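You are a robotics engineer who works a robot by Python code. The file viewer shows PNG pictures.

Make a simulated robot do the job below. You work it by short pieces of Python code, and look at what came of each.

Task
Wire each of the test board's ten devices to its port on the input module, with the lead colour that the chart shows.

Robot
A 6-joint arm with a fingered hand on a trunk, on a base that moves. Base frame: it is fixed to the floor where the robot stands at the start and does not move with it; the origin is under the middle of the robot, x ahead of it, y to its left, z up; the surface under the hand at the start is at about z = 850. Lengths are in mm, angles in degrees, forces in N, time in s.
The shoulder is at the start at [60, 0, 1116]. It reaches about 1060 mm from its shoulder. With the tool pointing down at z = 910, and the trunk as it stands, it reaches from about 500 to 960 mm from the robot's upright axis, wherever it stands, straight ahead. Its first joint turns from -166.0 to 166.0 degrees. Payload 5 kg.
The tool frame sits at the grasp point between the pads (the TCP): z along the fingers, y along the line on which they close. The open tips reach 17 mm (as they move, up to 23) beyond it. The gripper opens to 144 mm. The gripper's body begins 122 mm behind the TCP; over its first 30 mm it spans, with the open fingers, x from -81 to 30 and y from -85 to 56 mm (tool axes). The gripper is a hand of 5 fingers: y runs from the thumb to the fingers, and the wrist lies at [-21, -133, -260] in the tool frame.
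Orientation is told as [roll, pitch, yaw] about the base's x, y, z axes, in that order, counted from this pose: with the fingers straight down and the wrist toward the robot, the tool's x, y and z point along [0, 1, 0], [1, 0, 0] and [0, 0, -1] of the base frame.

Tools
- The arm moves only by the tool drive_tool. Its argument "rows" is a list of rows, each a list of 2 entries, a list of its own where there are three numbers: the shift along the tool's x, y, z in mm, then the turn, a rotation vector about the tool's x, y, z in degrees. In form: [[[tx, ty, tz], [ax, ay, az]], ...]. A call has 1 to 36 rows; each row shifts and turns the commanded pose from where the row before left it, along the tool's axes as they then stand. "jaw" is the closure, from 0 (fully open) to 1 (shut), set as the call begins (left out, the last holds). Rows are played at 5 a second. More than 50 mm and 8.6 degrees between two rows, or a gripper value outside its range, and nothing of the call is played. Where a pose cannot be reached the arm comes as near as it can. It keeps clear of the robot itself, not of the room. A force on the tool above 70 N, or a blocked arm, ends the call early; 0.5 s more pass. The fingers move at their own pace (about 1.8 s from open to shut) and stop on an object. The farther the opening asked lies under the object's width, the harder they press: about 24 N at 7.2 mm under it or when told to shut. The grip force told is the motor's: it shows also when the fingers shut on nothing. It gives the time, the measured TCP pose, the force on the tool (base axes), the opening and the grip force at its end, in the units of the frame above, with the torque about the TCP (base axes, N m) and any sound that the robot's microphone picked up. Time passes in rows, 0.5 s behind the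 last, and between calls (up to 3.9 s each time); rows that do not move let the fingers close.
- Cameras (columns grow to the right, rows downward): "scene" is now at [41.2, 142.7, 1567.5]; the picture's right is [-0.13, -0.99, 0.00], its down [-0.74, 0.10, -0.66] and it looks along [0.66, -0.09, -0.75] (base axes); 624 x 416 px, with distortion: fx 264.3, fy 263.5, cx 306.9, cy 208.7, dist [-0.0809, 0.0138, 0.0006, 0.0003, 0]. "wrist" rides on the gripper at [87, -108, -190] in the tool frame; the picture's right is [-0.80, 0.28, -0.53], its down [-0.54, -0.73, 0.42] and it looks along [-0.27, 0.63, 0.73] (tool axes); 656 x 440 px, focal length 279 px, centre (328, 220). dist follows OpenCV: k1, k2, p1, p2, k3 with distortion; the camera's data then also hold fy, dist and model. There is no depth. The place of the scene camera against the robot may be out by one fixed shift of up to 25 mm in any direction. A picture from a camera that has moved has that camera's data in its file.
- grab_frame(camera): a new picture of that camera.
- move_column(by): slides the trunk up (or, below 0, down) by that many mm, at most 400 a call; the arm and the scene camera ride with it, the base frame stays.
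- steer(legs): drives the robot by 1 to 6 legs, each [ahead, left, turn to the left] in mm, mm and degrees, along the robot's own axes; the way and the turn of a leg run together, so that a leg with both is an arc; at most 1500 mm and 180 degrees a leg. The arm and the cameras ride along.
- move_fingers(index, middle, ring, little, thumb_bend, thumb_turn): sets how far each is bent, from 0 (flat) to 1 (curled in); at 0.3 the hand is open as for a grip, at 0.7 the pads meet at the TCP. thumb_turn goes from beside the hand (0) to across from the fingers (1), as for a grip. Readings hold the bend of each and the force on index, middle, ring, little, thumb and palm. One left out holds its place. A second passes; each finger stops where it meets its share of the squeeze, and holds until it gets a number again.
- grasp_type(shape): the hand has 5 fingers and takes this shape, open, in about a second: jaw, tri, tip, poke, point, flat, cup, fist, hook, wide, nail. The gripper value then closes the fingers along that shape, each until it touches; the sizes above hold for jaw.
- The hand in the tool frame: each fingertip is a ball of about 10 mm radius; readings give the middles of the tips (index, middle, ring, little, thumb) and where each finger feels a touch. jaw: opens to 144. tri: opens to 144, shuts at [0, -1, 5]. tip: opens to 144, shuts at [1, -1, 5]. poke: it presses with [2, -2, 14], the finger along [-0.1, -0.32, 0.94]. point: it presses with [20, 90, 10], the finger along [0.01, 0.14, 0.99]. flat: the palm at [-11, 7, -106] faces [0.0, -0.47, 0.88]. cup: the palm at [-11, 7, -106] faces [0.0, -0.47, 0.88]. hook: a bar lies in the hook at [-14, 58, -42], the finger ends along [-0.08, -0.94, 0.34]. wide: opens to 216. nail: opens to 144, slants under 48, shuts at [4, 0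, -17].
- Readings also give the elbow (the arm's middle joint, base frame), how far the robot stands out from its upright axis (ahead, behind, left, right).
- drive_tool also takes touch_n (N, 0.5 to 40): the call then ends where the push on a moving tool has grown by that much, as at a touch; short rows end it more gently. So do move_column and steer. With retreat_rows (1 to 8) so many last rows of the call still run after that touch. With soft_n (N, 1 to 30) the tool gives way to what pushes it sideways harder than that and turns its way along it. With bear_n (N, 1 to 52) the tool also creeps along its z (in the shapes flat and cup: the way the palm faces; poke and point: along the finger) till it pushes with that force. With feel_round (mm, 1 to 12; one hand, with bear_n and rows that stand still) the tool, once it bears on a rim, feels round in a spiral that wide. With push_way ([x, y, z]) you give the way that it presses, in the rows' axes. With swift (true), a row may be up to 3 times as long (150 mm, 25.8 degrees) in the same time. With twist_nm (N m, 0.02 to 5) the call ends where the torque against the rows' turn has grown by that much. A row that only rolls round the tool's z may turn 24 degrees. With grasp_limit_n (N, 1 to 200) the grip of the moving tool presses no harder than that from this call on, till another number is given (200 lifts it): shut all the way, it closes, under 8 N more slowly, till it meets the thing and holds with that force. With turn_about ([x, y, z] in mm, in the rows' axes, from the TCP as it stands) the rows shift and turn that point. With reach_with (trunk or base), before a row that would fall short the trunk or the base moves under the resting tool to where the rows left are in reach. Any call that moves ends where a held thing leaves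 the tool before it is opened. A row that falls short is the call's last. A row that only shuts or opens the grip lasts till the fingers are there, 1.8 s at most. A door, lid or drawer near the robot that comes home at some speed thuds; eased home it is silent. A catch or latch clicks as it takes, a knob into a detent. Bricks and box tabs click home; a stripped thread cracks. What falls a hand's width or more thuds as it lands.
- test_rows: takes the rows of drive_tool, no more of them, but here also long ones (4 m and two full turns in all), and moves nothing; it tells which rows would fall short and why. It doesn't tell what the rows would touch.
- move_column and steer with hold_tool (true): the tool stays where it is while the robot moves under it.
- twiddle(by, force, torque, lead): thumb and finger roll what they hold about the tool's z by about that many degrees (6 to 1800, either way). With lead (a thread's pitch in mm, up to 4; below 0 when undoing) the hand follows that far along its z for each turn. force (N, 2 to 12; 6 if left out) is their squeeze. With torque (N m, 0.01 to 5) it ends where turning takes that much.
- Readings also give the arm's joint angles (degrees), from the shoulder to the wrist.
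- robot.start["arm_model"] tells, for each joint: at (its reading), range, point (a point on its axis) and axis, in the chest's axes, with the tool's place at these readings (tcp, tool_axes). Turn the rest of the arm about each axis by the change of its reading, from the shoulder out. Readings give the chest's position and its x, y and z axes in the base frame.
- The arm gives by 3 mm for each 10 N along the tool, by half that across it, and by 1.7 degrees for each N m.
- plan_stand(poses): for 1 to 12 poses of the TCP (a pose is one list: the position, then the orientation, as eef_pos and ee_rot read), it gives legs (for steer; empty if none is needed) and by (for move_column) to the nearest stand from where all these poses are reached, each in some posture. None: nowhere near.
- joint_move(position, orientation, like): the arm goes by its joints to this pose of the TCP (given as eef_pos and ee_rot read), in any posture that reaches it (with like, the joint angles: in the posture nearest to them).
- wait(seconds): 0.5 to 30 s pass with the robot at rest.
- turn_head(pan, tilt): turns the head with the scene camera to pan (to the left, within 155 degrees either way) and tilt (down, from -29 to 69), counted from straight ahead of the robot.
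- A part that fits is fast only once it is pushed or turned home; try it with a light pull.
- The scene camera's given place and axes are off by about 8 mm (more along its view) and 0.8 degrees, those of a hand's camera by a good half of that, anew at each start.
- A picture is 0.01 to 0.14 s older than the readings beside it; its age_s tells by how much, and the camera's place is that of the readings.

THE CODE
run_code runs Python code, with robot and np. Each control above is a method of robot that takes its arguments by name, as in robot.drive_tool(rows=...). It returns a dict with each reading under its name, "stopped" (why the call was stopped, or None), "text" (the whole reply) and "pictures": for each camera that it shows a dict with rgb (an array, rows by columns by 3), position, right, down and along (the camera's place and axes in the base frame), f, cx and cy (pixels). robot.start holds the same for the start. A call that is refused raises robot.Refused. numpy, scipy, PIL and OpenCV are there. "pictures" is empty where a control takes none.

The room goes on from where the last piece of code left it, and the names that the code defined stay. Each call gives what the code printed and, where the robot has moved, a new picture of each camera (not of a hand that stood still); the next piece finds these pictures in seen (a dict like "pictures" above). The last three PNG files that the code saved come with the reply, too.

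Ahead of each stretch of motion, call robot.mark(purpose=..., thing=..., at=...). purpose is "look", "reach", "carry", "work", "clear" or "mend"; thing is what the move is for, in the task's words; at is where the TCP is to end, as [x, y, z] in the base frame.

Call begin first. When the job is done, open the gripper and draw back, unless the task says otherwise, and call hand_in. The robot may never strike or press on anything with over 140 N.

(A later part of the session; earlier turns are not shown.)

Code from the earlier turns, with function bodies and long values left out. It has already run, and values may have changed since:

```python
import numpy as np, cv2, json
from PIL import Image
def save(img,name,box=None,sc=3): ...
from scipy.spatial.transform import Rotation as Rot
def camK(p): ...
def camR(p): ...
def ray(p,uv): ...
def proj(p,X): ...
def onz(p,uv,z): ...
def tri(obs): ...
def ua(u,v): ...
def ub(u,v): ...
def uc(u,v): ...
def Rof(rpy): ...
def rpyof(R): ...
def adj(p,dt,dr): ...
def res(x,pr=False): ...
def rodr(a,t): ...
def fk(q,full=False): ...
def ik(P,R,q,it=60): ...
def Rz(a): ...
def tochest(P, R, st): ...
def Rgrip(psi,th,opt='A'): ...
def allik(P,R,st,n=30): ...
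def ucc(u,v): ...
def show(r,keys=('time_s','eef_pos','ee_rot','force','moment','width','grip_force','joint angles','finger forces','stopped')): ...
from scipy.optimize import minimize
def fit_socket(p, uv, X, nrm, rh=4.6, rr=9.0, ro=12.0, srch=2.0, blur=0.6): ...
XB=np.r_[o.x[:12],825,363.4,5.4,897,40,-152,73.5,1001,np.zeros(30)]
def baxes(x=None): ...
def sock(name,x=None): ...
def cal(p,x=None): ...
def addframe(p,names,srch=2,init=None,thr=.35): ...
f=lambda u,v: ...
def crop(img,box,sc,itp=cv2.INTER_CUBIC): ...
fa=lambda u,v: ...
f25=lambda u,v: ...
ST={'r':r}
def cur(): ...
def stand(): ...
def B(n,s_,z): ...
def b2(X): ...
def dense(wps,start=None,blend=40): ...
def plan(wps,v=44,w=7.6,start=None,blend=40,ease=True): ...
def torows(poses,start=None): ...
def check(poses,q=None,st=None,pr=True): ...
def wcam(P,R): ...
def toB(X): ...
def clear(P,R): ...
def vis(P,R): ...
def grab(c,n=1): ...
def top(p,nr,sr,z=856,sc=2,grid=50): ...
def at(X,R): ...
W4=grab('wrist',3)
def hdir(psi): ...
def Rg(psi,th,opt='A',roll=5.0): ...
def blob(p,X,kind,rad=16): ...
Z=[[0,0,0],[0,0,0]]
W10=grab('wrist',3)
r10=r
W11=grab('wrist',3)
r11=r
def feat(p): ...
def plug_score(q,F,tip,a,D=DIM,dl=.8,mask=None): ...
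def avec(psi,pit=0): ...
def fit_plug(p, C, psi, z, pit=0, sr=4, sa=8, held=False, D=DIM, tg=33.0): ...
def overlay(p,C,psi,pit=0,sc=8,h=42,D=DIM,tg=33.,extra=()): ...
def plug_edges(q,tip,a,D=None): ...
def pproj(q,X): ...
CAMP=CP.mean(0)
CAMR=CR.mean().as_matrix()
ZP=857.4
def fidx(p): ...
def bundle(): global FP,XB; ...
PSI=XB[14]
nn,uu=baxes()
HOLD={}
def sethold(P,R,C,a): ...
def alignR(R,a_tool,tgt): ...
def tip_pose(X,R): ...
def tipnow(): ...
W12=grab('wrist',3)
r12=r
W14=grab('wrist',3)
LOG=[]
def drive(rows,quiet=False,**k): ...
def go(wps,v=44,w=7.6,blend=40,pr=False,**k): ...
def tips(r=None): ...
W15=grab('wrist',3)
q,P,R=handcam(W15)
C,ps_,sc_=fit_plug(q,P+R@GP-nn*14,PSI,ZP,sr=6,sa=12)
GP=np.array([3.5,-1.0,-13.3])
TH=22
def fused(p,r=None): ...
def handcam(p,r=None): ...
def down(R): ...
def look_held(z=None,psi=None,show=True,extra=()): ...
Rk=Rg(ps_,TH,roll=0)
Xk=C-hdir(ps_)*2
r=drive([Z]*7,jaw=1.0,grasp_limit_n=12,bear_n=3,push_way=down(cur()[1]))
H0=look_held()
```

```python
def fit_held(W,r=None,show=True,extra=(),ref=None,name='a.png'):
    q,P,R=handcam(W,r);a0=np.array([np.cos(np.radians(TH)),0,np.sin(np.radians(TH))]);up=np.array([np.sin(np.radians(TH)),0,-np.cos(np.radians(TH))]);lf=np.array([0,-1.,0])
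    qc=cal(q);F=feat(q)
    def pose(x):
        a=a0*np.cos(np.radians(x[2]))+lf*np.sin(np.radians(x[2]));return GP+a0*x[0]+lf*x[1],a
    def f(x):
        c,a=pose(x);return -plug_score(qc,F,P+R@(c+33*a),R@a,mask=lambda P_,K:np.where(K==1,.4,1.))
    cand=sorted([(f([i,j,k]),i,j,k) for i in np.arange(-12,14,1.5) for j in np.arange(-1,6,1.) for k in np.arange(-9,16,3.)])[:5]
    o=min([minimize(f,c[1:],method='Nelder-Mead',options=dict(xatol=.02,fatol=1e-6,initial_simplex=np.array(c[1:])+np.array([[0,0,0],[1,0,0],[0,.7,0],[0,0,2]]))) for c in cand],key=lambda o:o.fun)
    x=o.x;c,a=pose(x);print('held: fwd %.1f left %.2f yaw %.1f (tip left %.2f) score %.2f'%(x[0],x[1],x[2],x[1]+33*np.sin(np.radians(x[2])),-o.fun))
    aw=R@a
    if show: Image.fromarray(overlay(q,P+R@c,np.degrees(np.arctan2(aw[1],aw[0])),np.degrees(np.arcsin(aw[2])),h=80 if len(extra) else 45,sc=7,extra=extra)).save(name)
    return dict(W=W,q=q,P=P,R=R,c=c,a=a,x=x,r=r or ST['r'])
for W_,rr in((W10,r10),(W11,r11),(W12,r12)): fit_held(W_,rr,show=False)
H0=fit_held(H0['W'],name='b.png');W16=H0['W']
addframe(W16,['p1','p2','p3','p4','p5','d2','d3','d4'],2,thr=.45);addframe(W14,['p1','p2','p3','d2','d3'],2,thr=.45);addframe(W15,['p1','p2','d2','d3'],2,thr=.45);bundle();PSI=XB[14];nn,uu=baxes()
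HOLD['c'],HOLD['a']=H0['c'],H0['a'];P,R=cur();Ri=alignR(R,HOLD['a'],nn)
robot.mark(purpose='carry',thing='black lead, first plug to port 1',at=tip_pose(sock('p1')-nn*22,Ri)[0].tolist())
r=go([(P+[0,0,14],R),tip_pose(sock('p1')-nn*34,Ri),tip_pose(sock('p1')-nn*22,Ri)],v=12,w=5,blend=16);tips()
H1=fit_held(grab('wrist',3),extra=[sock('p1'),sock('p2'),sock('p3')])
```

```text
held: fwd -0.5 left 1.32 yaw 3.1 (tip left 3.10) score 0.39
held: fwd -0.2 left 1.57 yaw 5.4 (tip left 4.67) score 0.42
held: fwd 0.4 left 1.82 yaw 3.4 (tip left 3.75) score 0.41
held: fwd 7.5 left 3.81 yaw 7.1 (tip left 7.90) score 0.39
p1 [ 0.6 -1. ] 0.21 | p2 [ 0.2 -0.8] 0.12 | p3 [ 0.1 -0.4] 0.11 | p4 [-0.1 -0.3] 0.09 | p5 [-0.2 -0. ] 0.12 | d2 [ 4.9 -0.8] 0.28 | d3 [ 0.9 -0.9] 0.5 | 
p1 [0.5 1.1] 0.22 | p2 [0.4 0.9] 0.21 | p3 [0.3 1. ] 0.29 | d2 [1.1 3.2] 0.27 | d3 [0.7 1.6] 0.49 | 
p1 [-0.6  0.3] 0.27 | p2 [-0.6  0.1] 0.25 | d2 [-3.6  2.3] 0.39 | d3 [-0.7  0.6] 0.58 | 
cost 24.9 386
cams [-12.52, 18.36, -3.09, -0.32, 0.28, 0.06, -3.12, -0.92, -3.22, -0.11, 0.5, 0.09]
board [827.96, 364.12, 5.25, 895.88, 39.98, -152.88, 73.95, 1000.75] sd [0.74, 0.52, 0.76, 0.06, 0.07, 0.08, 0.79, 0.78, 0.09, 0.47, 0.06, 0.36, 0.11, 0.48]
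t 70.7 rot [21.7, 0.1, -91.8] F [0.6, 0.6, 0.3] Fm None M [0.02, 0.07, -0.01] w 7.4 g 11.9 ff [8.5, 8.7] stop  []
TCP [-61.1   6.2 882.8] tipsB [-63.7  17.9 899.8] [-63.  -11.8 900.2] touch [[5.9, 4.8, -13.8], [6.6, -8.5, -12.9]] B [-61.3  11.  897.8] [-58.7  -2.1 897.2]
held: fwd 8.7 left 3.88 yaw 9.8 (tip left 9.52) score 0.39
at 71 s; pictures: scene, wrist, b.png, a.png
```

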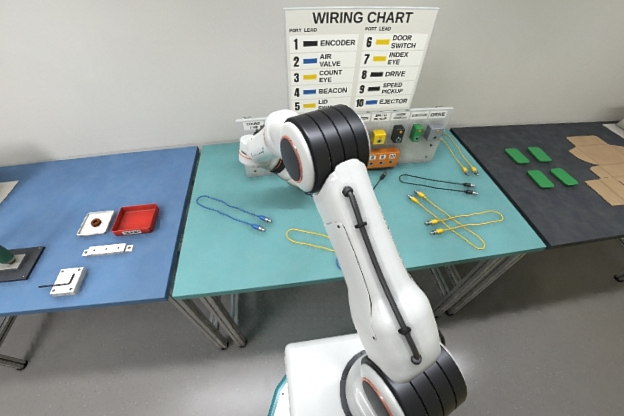

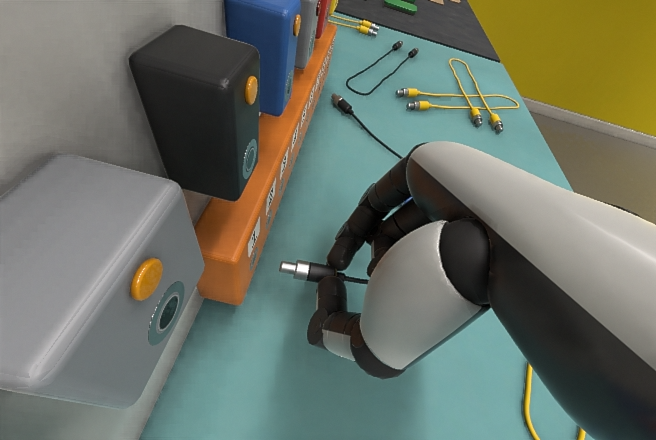

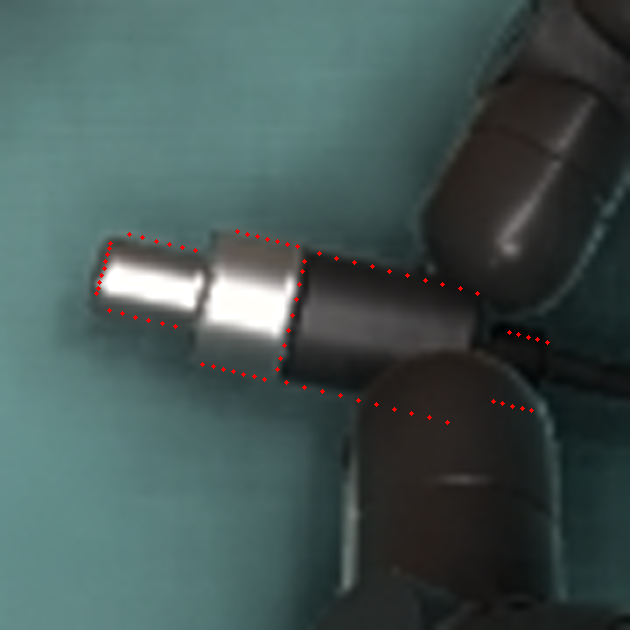

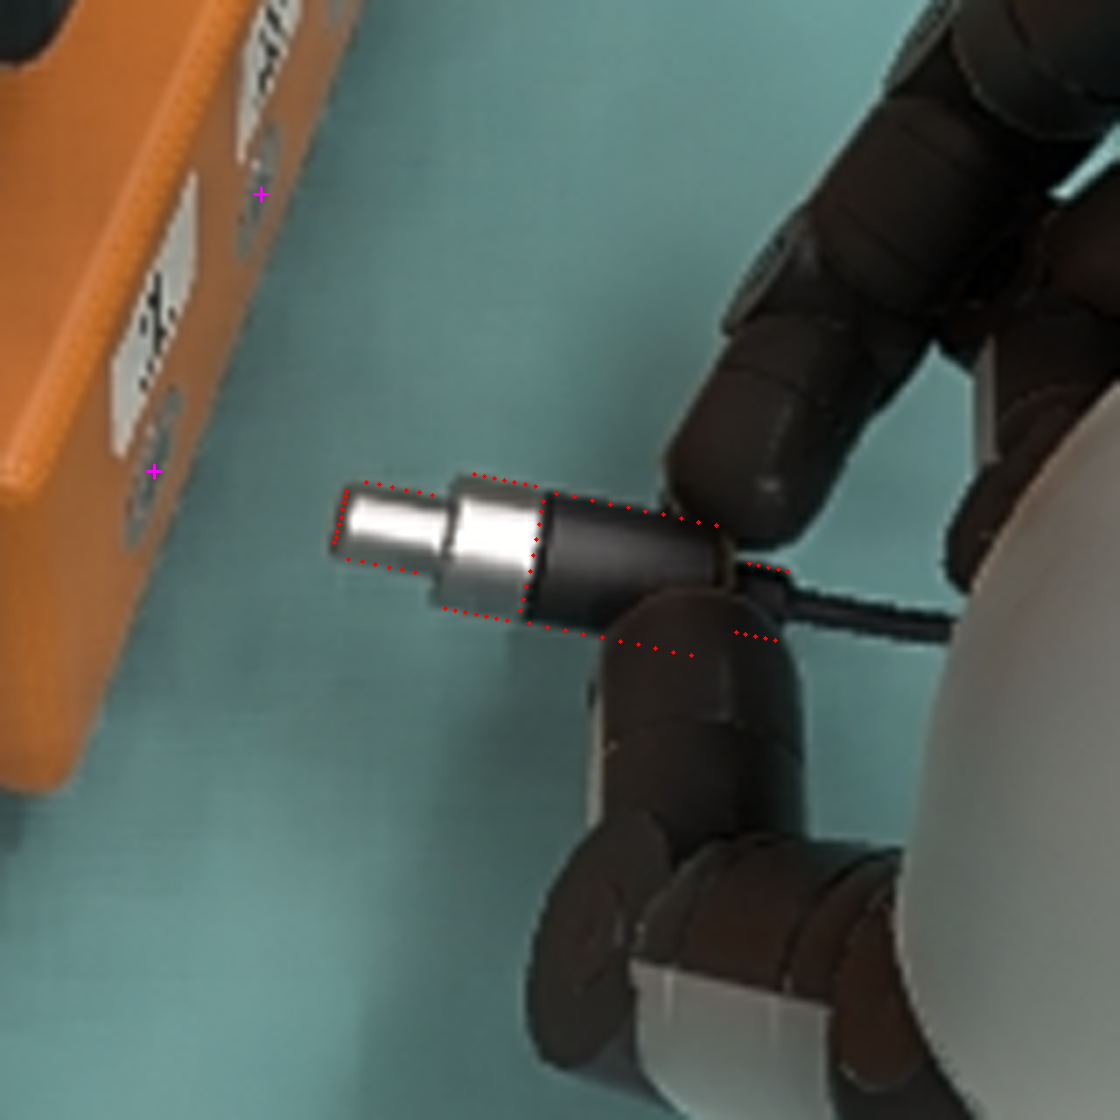

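```python
def canon(H,sc=12):
    q=cal(H['q']);a=H['R']@H['a'];tip=H['P']+H['R']@(H['c']+33*H['a']);v=q['position']-(tip-a*21.5);v/=np.linalg.norm(v);e=np.cross(a,v);e/=np.linalg.norm(e)
    t=np.arange(-4,56,1/sc);y=np.arange(-11,11,1/sc);T_,Y=np.meshgrid(t,y);uv=pproj(q,tip-a*T_.reshape(-1,1)+e*Y.reshape(-1,1))
    return cv2.remap(q['rgb'],uv[:,0].reshape(T_.shape).astype(np.float32),uv[:,1].reshape(T_.shape).astype(np.float32),cv2.INTER_CUBIC),t,y,float(v@a)
def sag(H,pr=True):
    im,t,y,d=canon(H);g=np.log(im.astype(float)+25);ys=[];ts=[]
    for j in range(0,len(y),4):
        if abs(y[j])>6.2: continue
        m=(t>18)&(t<25.5);row=g[j][m];tt=t[m];dirn=row[-8:].mean(0)-row[:8].mean(0);pr_=np.gradient(row@dirn);w=np.clip(pr_-.35*pr_.max(),0,None);ys.append(y[j]);ts.append((w*tt).sum()/w.sum())
    ys=np.array(ys);ts=np.array(ts);A=np.stack([np.ones(len(ys)),ys,np.sqrt(7.4**2-ys**2)],1);co=np.linalg.lstsq(A,ts,rcond=None)[0]
    if pr: print('view dot model %.3f  from edge %.3f skew %.3f rms %.2f'%(d,co[2],co[1],np.std(A@co-ts)))
    return im,co[2]-d
Hs=[fit_held(W_,rr,show=False) for W_,rr in((W10,r10),(W11,r11),(W12,r12))]+[H0,H1]
ims=[sag(H)[0] for H in Hs]
Image.fromarray(np.vstack([np.hstack(ims[:2]),np.hstack([ims[2],ims[2]*0]),np.hstack(ims[3:])])).save('a.png')
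```

```text
held: fwd 0.2 left 1.43 yaw 3.1 (tip left 3.19) score 0.39
held: fwd 0.4 left 1.66 yaw 5.4 (tip left 4.75) score 0.42
held: fwd 1.1 left 1.92 yaw 3.3 (tip left 3.83) score 0.41
view dot model 0.038  from edge -0.037 skew -0.024 rms 0.11
view dot model 0.056  from edge 0.020 skew -0.021 rms 0.05
view dot model 0.036  from edge 0.042 skew -0.012 rms 0.09
view dot model 0.038  from edge -0.070 skew -0.051 rms 0.13
view dot model 0.055  from edge 0.085 skew -0.023 rms 0.09
at 71 s; pictures: a.png
```

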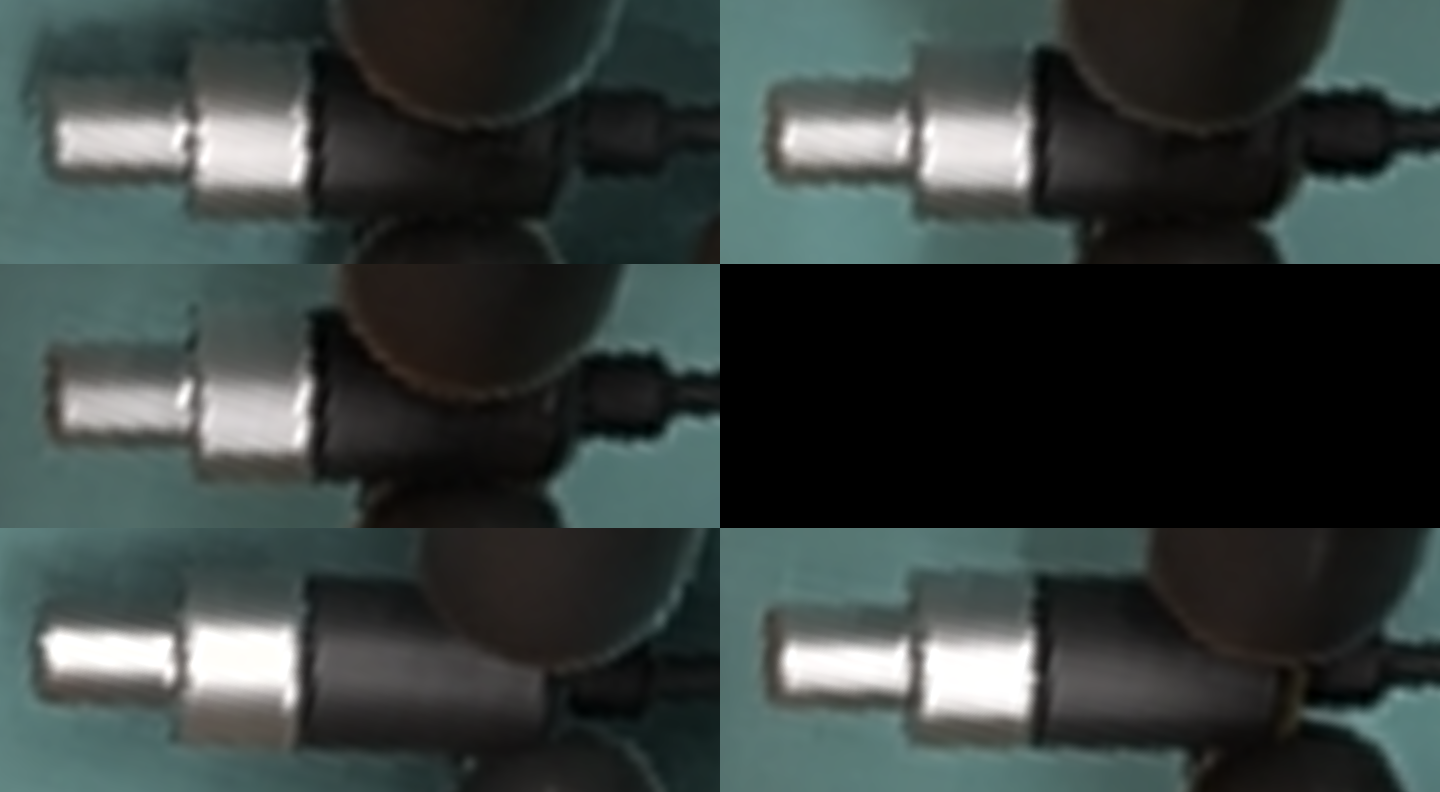

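```python
def insert(H,name,off=(0,0),depth=13,touch=3.0,v=2.0,**k):
    HOLD['c'],HOLD['a']=H['c'],H['a'];st=(H['P'],H['R']);Ri=alignR(H['R'],H['a'],nn);S_=sock(name)+uu*off[0]+[0,0,off[1]]
    n0=(st[0]+st[1]@(H['c']+33*H['a'])-S_)@nn;print('tip at',(b2(st[0]+st[1]@(H['c']+33*H['a']))-b2(sock(name))))
    ps=plan([tip_pose(S_+nn*min(-6,n0+3),Ri),tip_pose(S_-nn*4,Ri)],v=5,w=2,start=st,blend=2,ease=False) if n0<-6 else plan([tip_pose(S_+nn*n0,Ri)],v=5,w=2,start=st,blend=2,ease=False)
    ps+=plan([tip_pose(S_+nn*depth,Ri)],v=v,start=ps[-1],blend=2,ease=False)
    r=drive(torows(ps,st),touch_n=touch,**k);print('tip now',b2(tipnow())-b2(sock(name)));tips();return r
robot.mark(purpose='work',thing='black lead, first plug into port 1',at=tip_pose(sock('p1')+nn*12,cur()[1])[0].tolist())
r=insert(H1,'p1',off=(0,0.3))
H2=fit_held(grab('wrist',3),extra=[sock('p1'),sock('p2'),sock('p3')]);print(b2(H2['P']+H2['R']@(H2['c']+33*H2['a'])))
```

```text
tip at [-20.8   0.1   0. ]
t 73.5 rot [22.2, 0.0, -94.2] F [-1.4, -0.4, -0.3] Fm None M [0.03, 0.0, 0.01] w 7.4 g 12.0 ff [9.3, 8.8] stop stopped in row 10: the force on the tool changed by as much as was ask []
tip now [ 0.4  0.2 -0.2]
TCP [-40.2   4.1 881.9] tipsB [-43.5  15.6 899. ] [-41.5 -14.  899.3] touch [[5.8, 4.9, -13.7], [5.9, -9.1, -12.7]] B [-40.8   8.9 896.8] [-38.   -4.8 895.9]
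held: fwd 8.4 left 3.76 yaw 10.5 (tip left 9.78) score 0.40
[  0.1  -0.5 895.9]
at 73 s; pictures: scene, wrist, a.png
```

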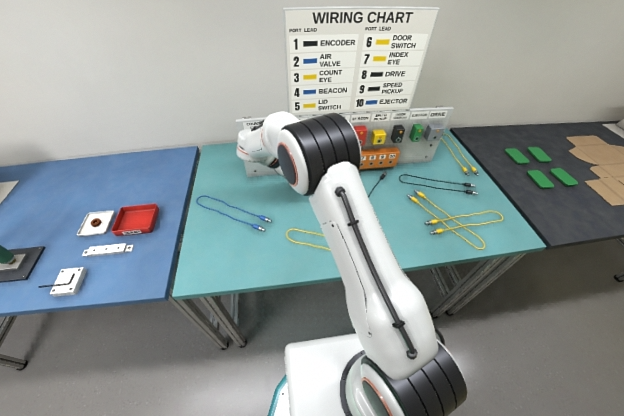

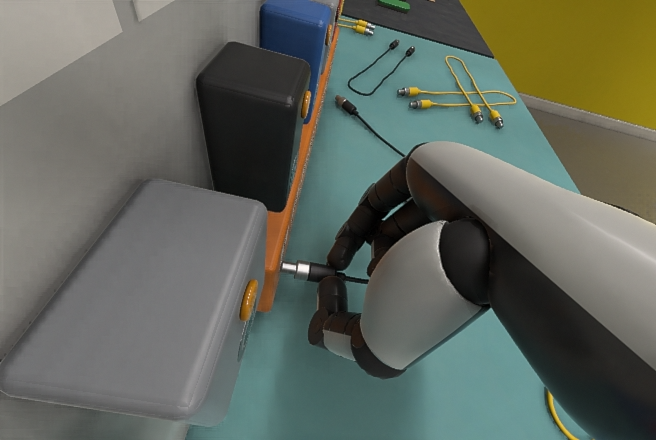

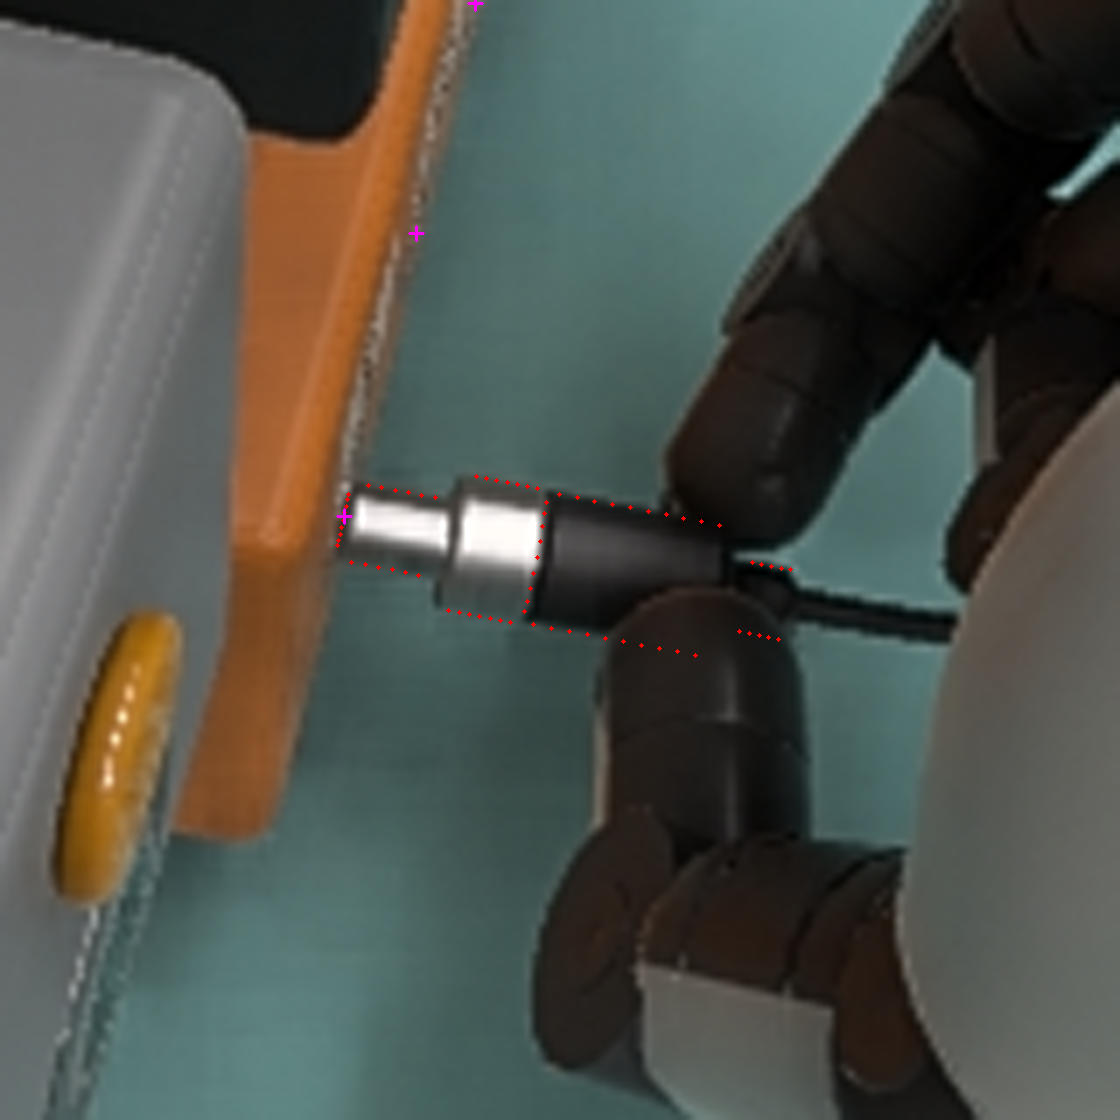

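```python
def rel(steps,**k):
    P,R=cur();return drive([[(R.T@(nn*a+uu*b+np.array([0,0,c]))).tolist(),[0,0,0]] for a,b,c in steps],**k)
def peck(ds,dz,touch=3.0,n=8):
    return rel([(-2.5,0,0),(-.5,ds,dz),(0,0,0)]+[(2,0,0)]*n,touch_n=touch,quiet=True)
def tipoff(H,name): return b2(H['P']+H['R']@(H['c']+33*H['a']))-b2(sock(name))
for ds,dz in [(-0.5,1.8)]:
    r=peck(ds,dz);H3=fit_held(grab('wrist',2),extra=[sock('p1'),sock('p2')]);print(r['stopped'],r['force'],tipoff(H3,'p1'),b2(tipnow())-b2(sock('p1')))
```

```text
held: fwd 8.0 left 3.52 yaw 10.1 (tip left 9.33) score 0.40
stopped in row 7: the force on the tool changed by as much as was asked; the commanded pose now lies on the row's line, as far along as the tool got [-1.7, -0.1, -0.5] [-0.1 -1.9  1.6] [ 1.2 -1.9  2. ]
at 75 s; pictures: scene, wrist, a.png
```

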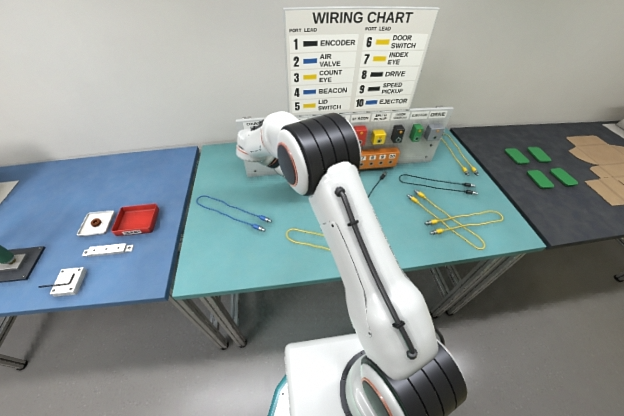

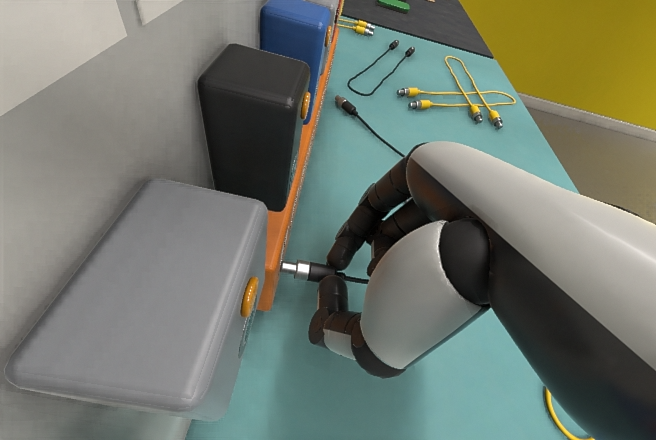

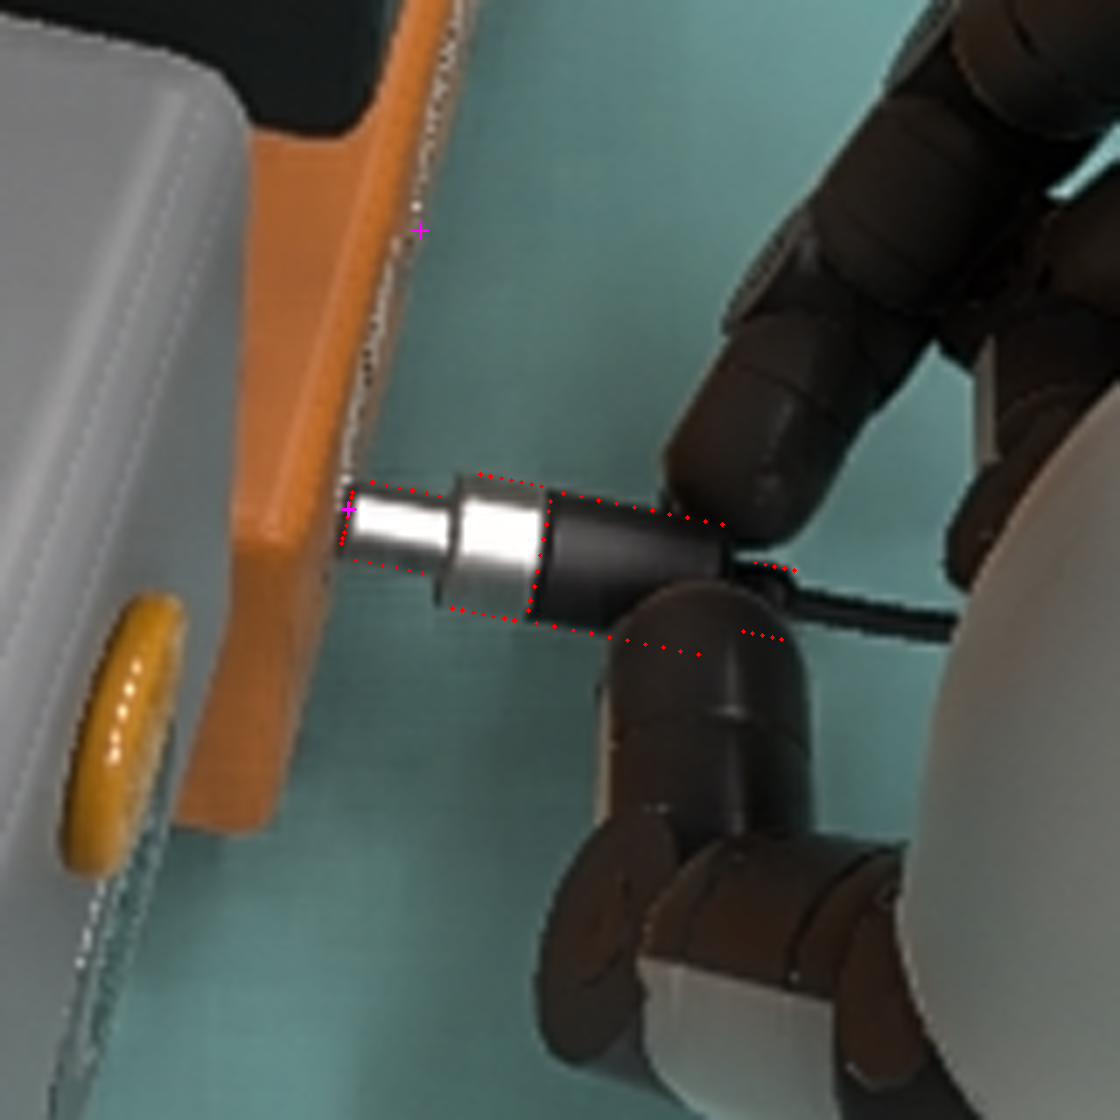

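```python
def front(p,name,h=14,sc=22):
    q=cal(p);g=np.arange(-h,h,1/sc);A_,B_=np.meshgrid(g,-g);X=sock(name)+uu*A_.reshape(-1,1)+np.array([0,0,1.])*B_.reshape(-1,1);uv=pproj(q,X)
    im=cv2.remap(q['rgb'],uv[:,0].reshape(A_.shape).astype(np.float32),uv[:,1].reshape(A_.shape).astype(np.float32),cv2.INTER_CUBIC)
    im=(255*(im/255.)**.7).astype(np.uint8)
    for a in range(-10,11,5): cv2.drawMarker(im,(int((a+h)*sc),h*sc),(255,0,0),0,8,1);cv2.drawMarker(im,(h*sc,int((a+h)*sc)),(255,0,0),0,8,1)
    return im
Image.fromarray(np.vstack([np.hstack([front(W16,'d2'),front(W15,'d2')]),np.hstack([front(W16,'p1'),front(W4,'d6')])])).save('a.png')
save(W16['rgb'],'b.png',(30,30,140,130),10)
```

```text
at 75 s; pictures: a.png, b.png
```

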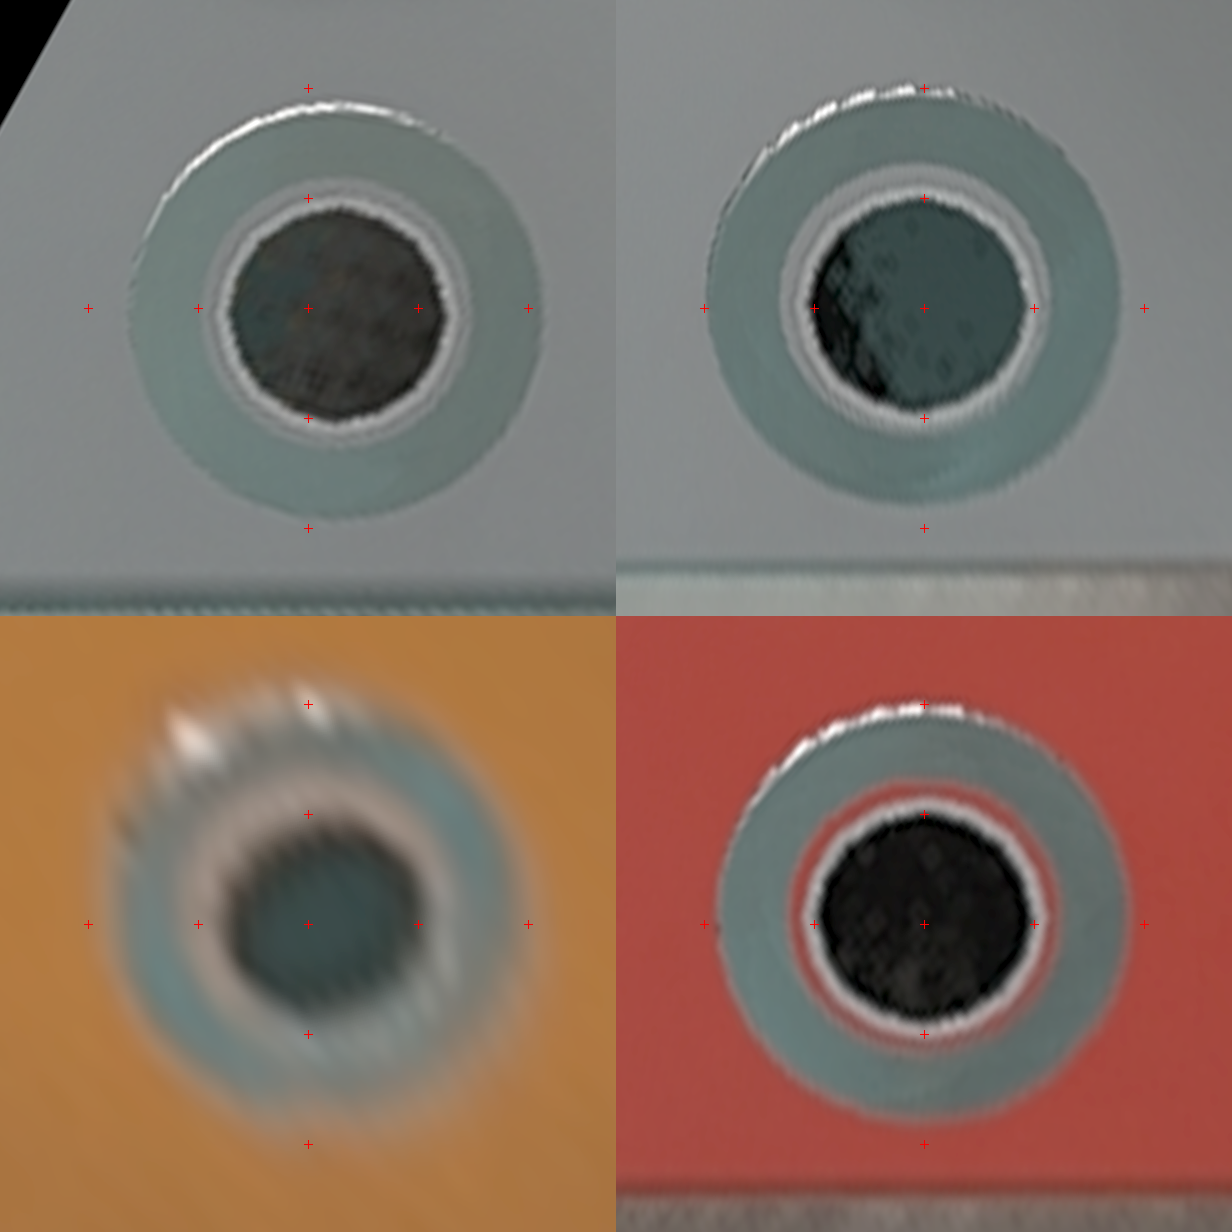

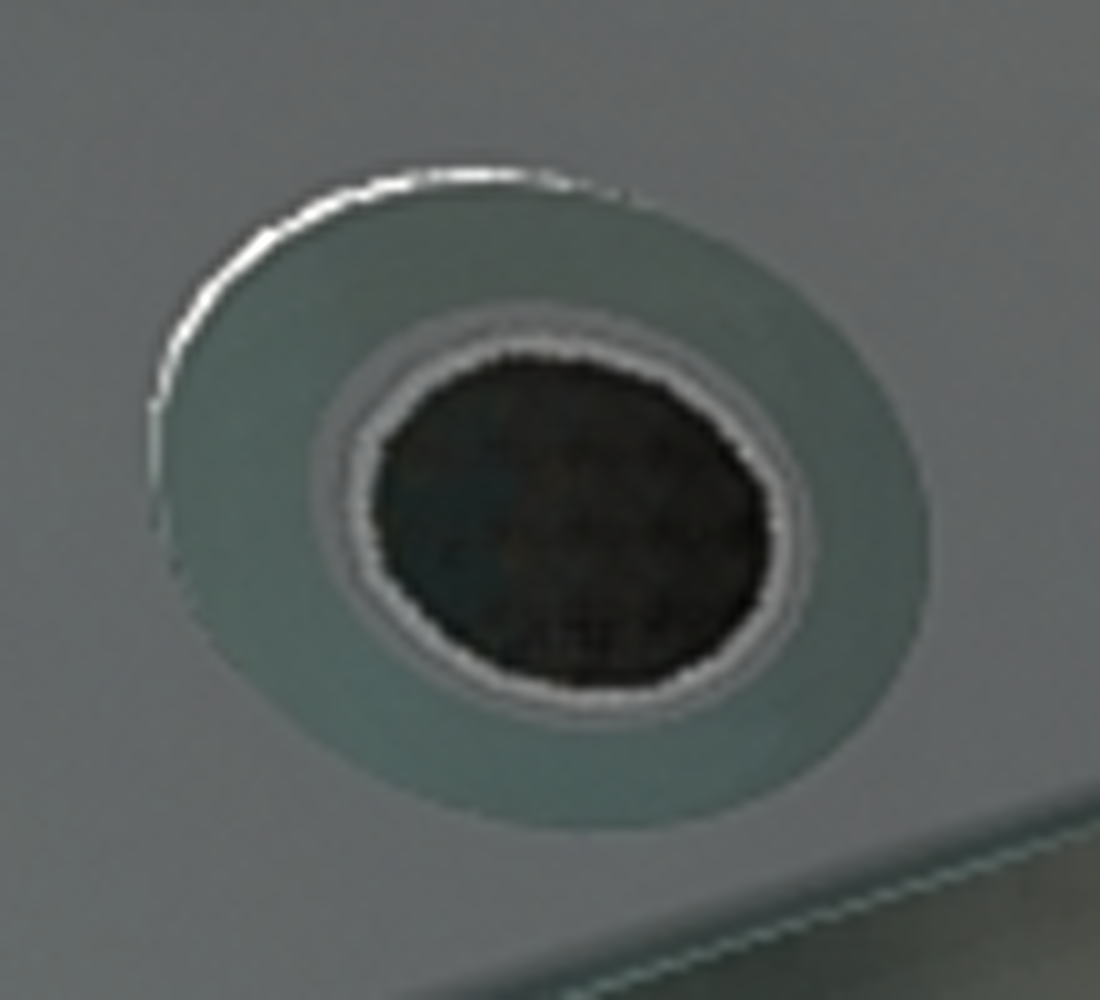

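```python
r=rel([(-2.5,0,0),(-.5,1.4,-1.2),(0,0,0)]+[(1.5,0,0)]*10,touch_n=8.0,grasp_limit_n=16,jaw=1.0)
H3=fit_held(grab('wrist',2),extra=[sock('p1'),sock('p2')]);print(r['stopped'],r['force'],tipoff(H3,'p1'),b2(tipnow())-b2(sock('p1')));tips()
```

```text
t 77.6 rot [22.1, 0.0, -94.2] F [-4.3, -1.2, -0.9] Fm None M [-0.02, -0.03, 0.02] w 5.0 g 15.7 ff [14.5, 13.6] stop stopped in row 9: the force on the tool changed by as much as was aske []
held: fwd 8.9 left 2.51 yaw 14.7 (tip left 10.90) score 0.40
stopped in row 9: the force on the tool changed by as much as was asked; the commanded pose now lies on the row's line, as far along as the tool got [-4.3, -1.2, -0.9] [ 1.4 -1.4 -1.6] [ 1.3  0.7 -1. ]
TCP [-39.3   4.6 881.2] tipsB [-41.7  15.7 897.1] [-40.9 -11.2 898.5] touch [[4.8, 4.9, -13.4], [5.5, -9.3, -11.0]] B [-40.7   9.4 895.4] [-36.9  -4.4 893.5]
at 78 s; pictures: scene, wrist, a.png
```

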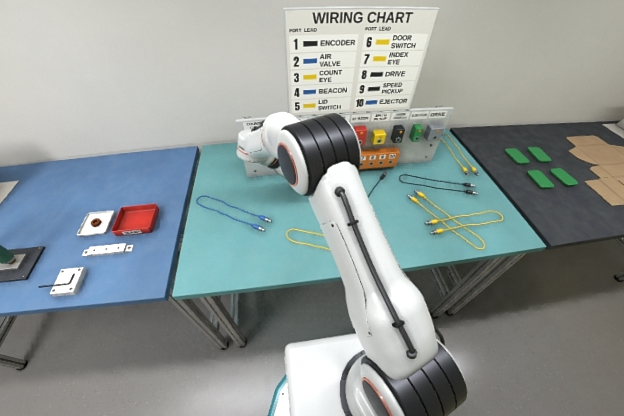

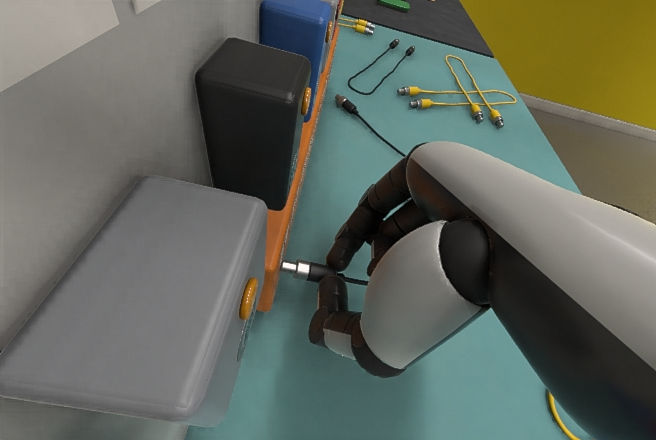

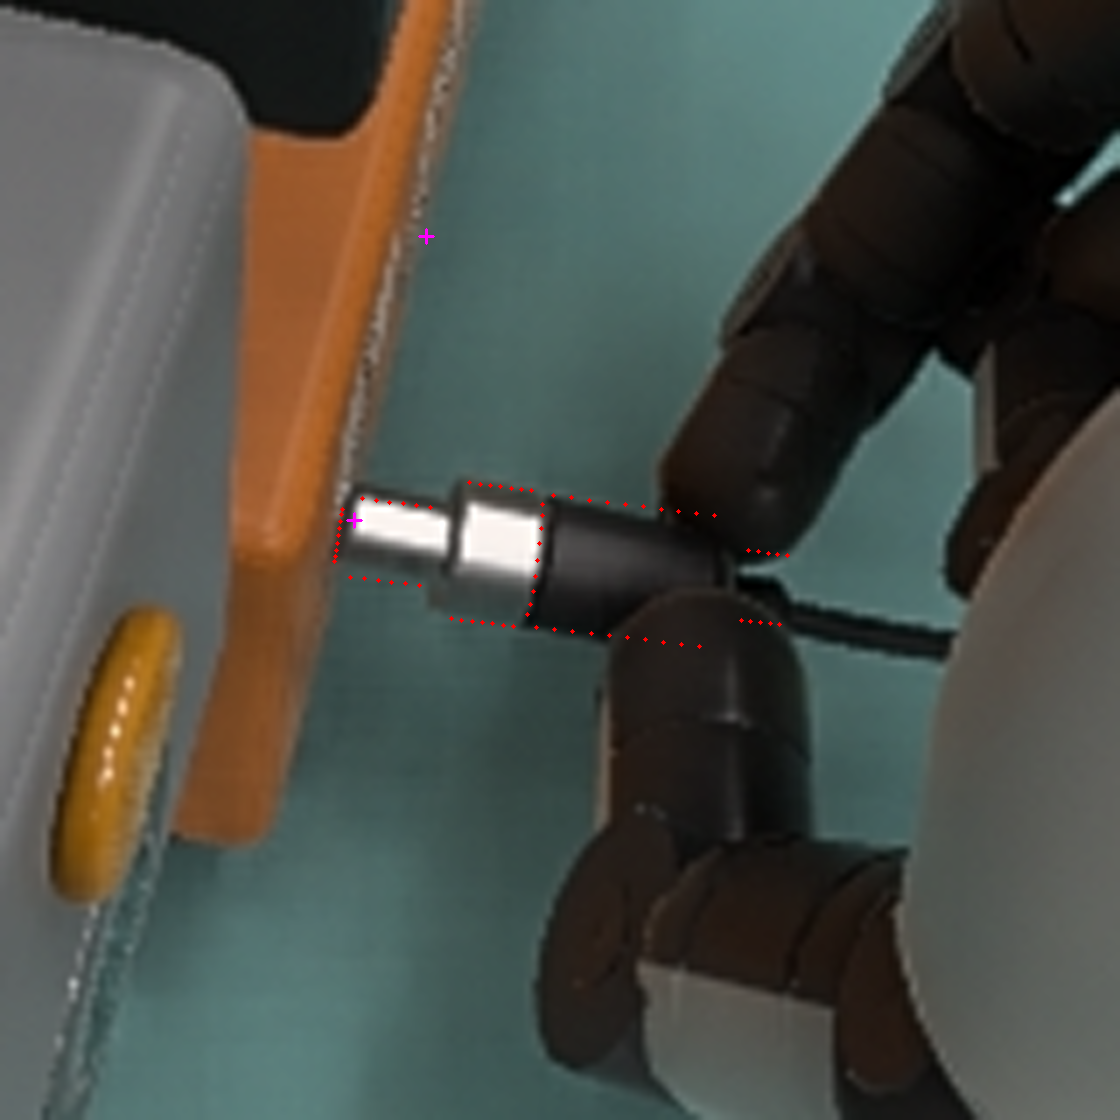

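```python
P,R=cur()
r=drive([Z]*5,bear_n=3,feel_round=4,push_way=(R.T@nn).tolist());print(r['stopped'],[l for l in r['text'].split('\n') if 'went' in l or 'sound' in l])
H3=fit_held(grab('wrist',2),extra=[sock('p1'),sock('p2')]);print(tipoff(H3,'p1'),b2(tipnow())-b2(sock('p1')));tips()
```

```text
t 94.3 rot [22.2, 0.0, -94.2] F [-0.2, -0.5, 0.0] Fm [-1.21, 0.11, -0.21] M [0.0, 0.03, -0.01] w 0.0 g 5.2 ff [1.7, 3.5] stop  [('the tool went since the first touch', [-10.4, -3.6, 1.2])]
None ['the tool went since the first touch: [-10.4, -3.6, 1.2]']
held: fwd -3.7 left 3.92 yaw 1.2 (tip left 4.59) score 0.34
[-22.7   5.   -0.3] [-10.4   2.7   0. ]
TCP [-51.1   6.6 882.1] tipsB [-53.9  13.1 898.8] [-54.1  -6.4 898.9] touch [[10.1, 0.7, -8.0], [8.8, -6.6, -6.9]] B [-44.9   8.3 893.3] [-44.5   1.  891.8]
at 95 s; pictures: scene, wrist, a.png
```

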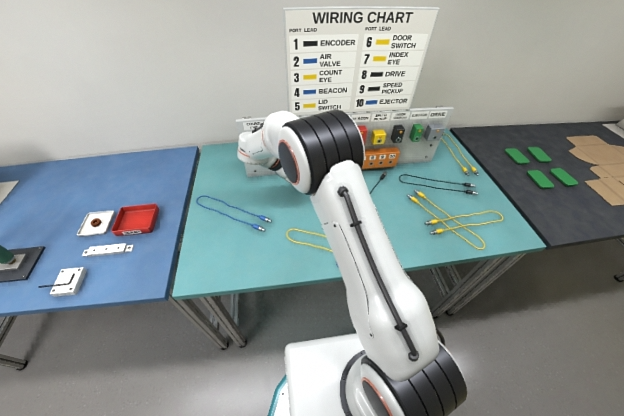

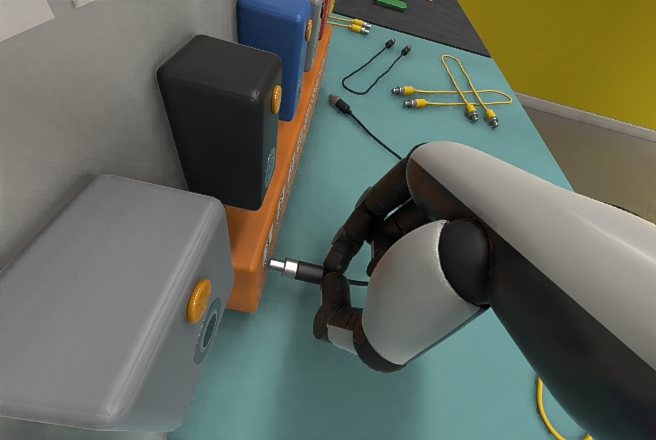

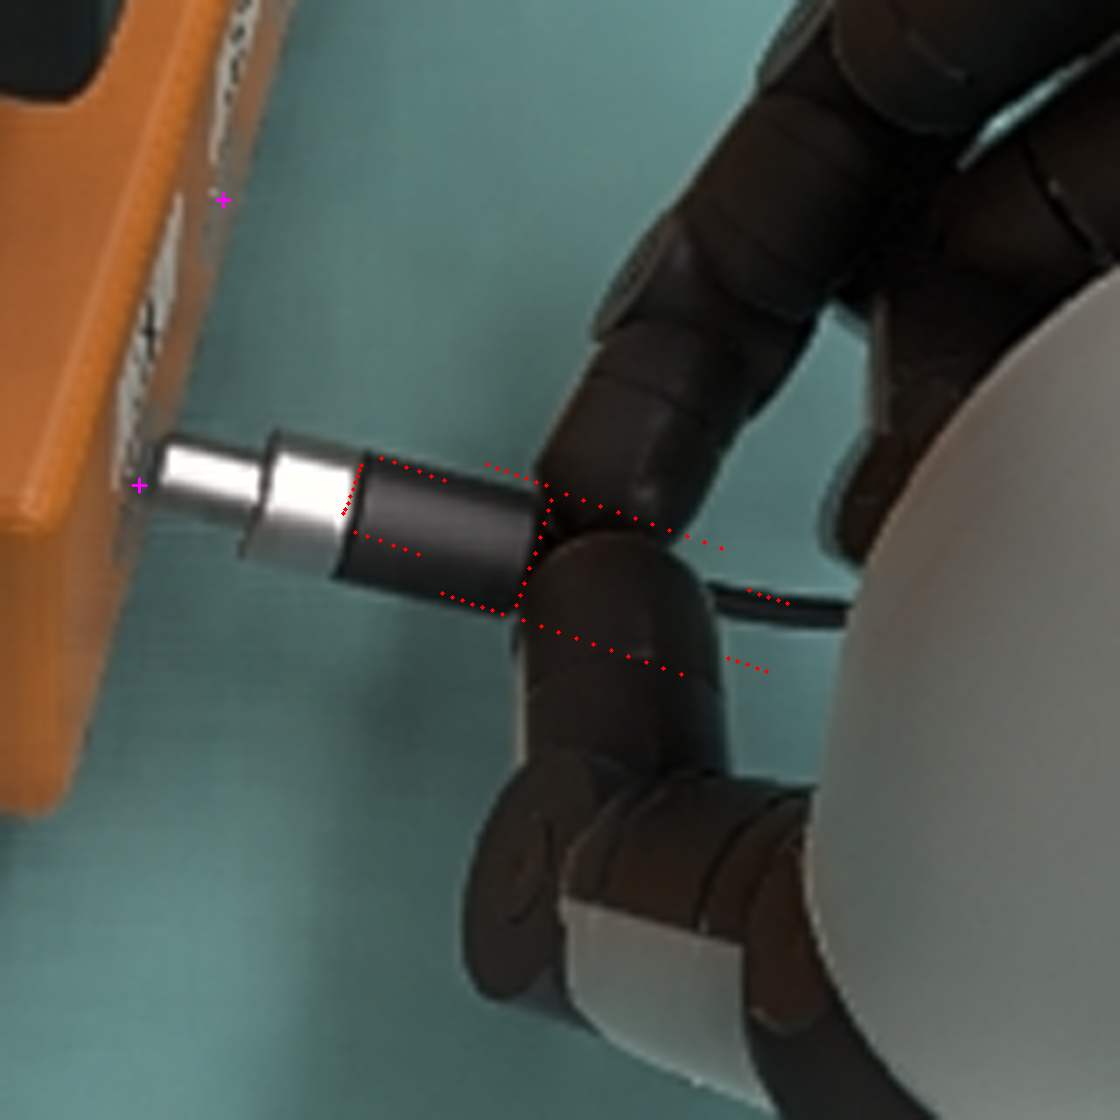

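```python
W17=grab('wrist',6);r17=ST['r'];q,P,R=handcam(W17);qc=cal(q);print('cam',b2(qc['position']))
c0=pproj(qc,sock('p1'))[0];print(c0,'per mm: n',np.round(pproj(qc,sock('p1')+nn)[0]-c0,2).tolist(),'s',np.round(pproj(qc,sock('p1')+uu)[0]-c0,2).tolist(),'z',np.round(pproj(qc,sock('p1')+[0,0,1])[0]-c0,2).tolist())
box=(245,215,335,300);sc=14;im=crop(W17['rgb'],box,sc);im=(255*(im/255.)**.7).astype(np.uint8);im2=im.copy()
def mk(im,X,col,box,sc,q):
    for x in pproj(q,X): cv2.circle(im,tuple(np.round((x-box[:2]+.5)*sc).astype(int).tolist()),2,col,-1)
def ring(X,r_,n=40): a=np.linspace(0,2*np.pi,n)[:,None];return X+r_*(uu*np.cos(a)+np.array([0,0,1.])*np.sin(a))
for nm in('p1','p2'): mk(im2,ring(sock(nm),9.3),(255,0,255),box,sc,qc);mk(im2,ring(sock(nm),4.85,20),(255,255,0),box,sc,qc)
Image.fromarray(im).save('a.png');Image.fromarray(im2).save('b.png')
S3=grab('scene',3);save(S3['rgb'],'c.png',(225,100,345,200),9)
```

```text
cam [ -20.4 -101.1 1091.8]
[266.3 264.8] per mm: n [-1.29, -0.27] s [0.33, -1.14] z [0.04, -0.62]
at 95 s; pictures: a.png, b.png, c.png
```

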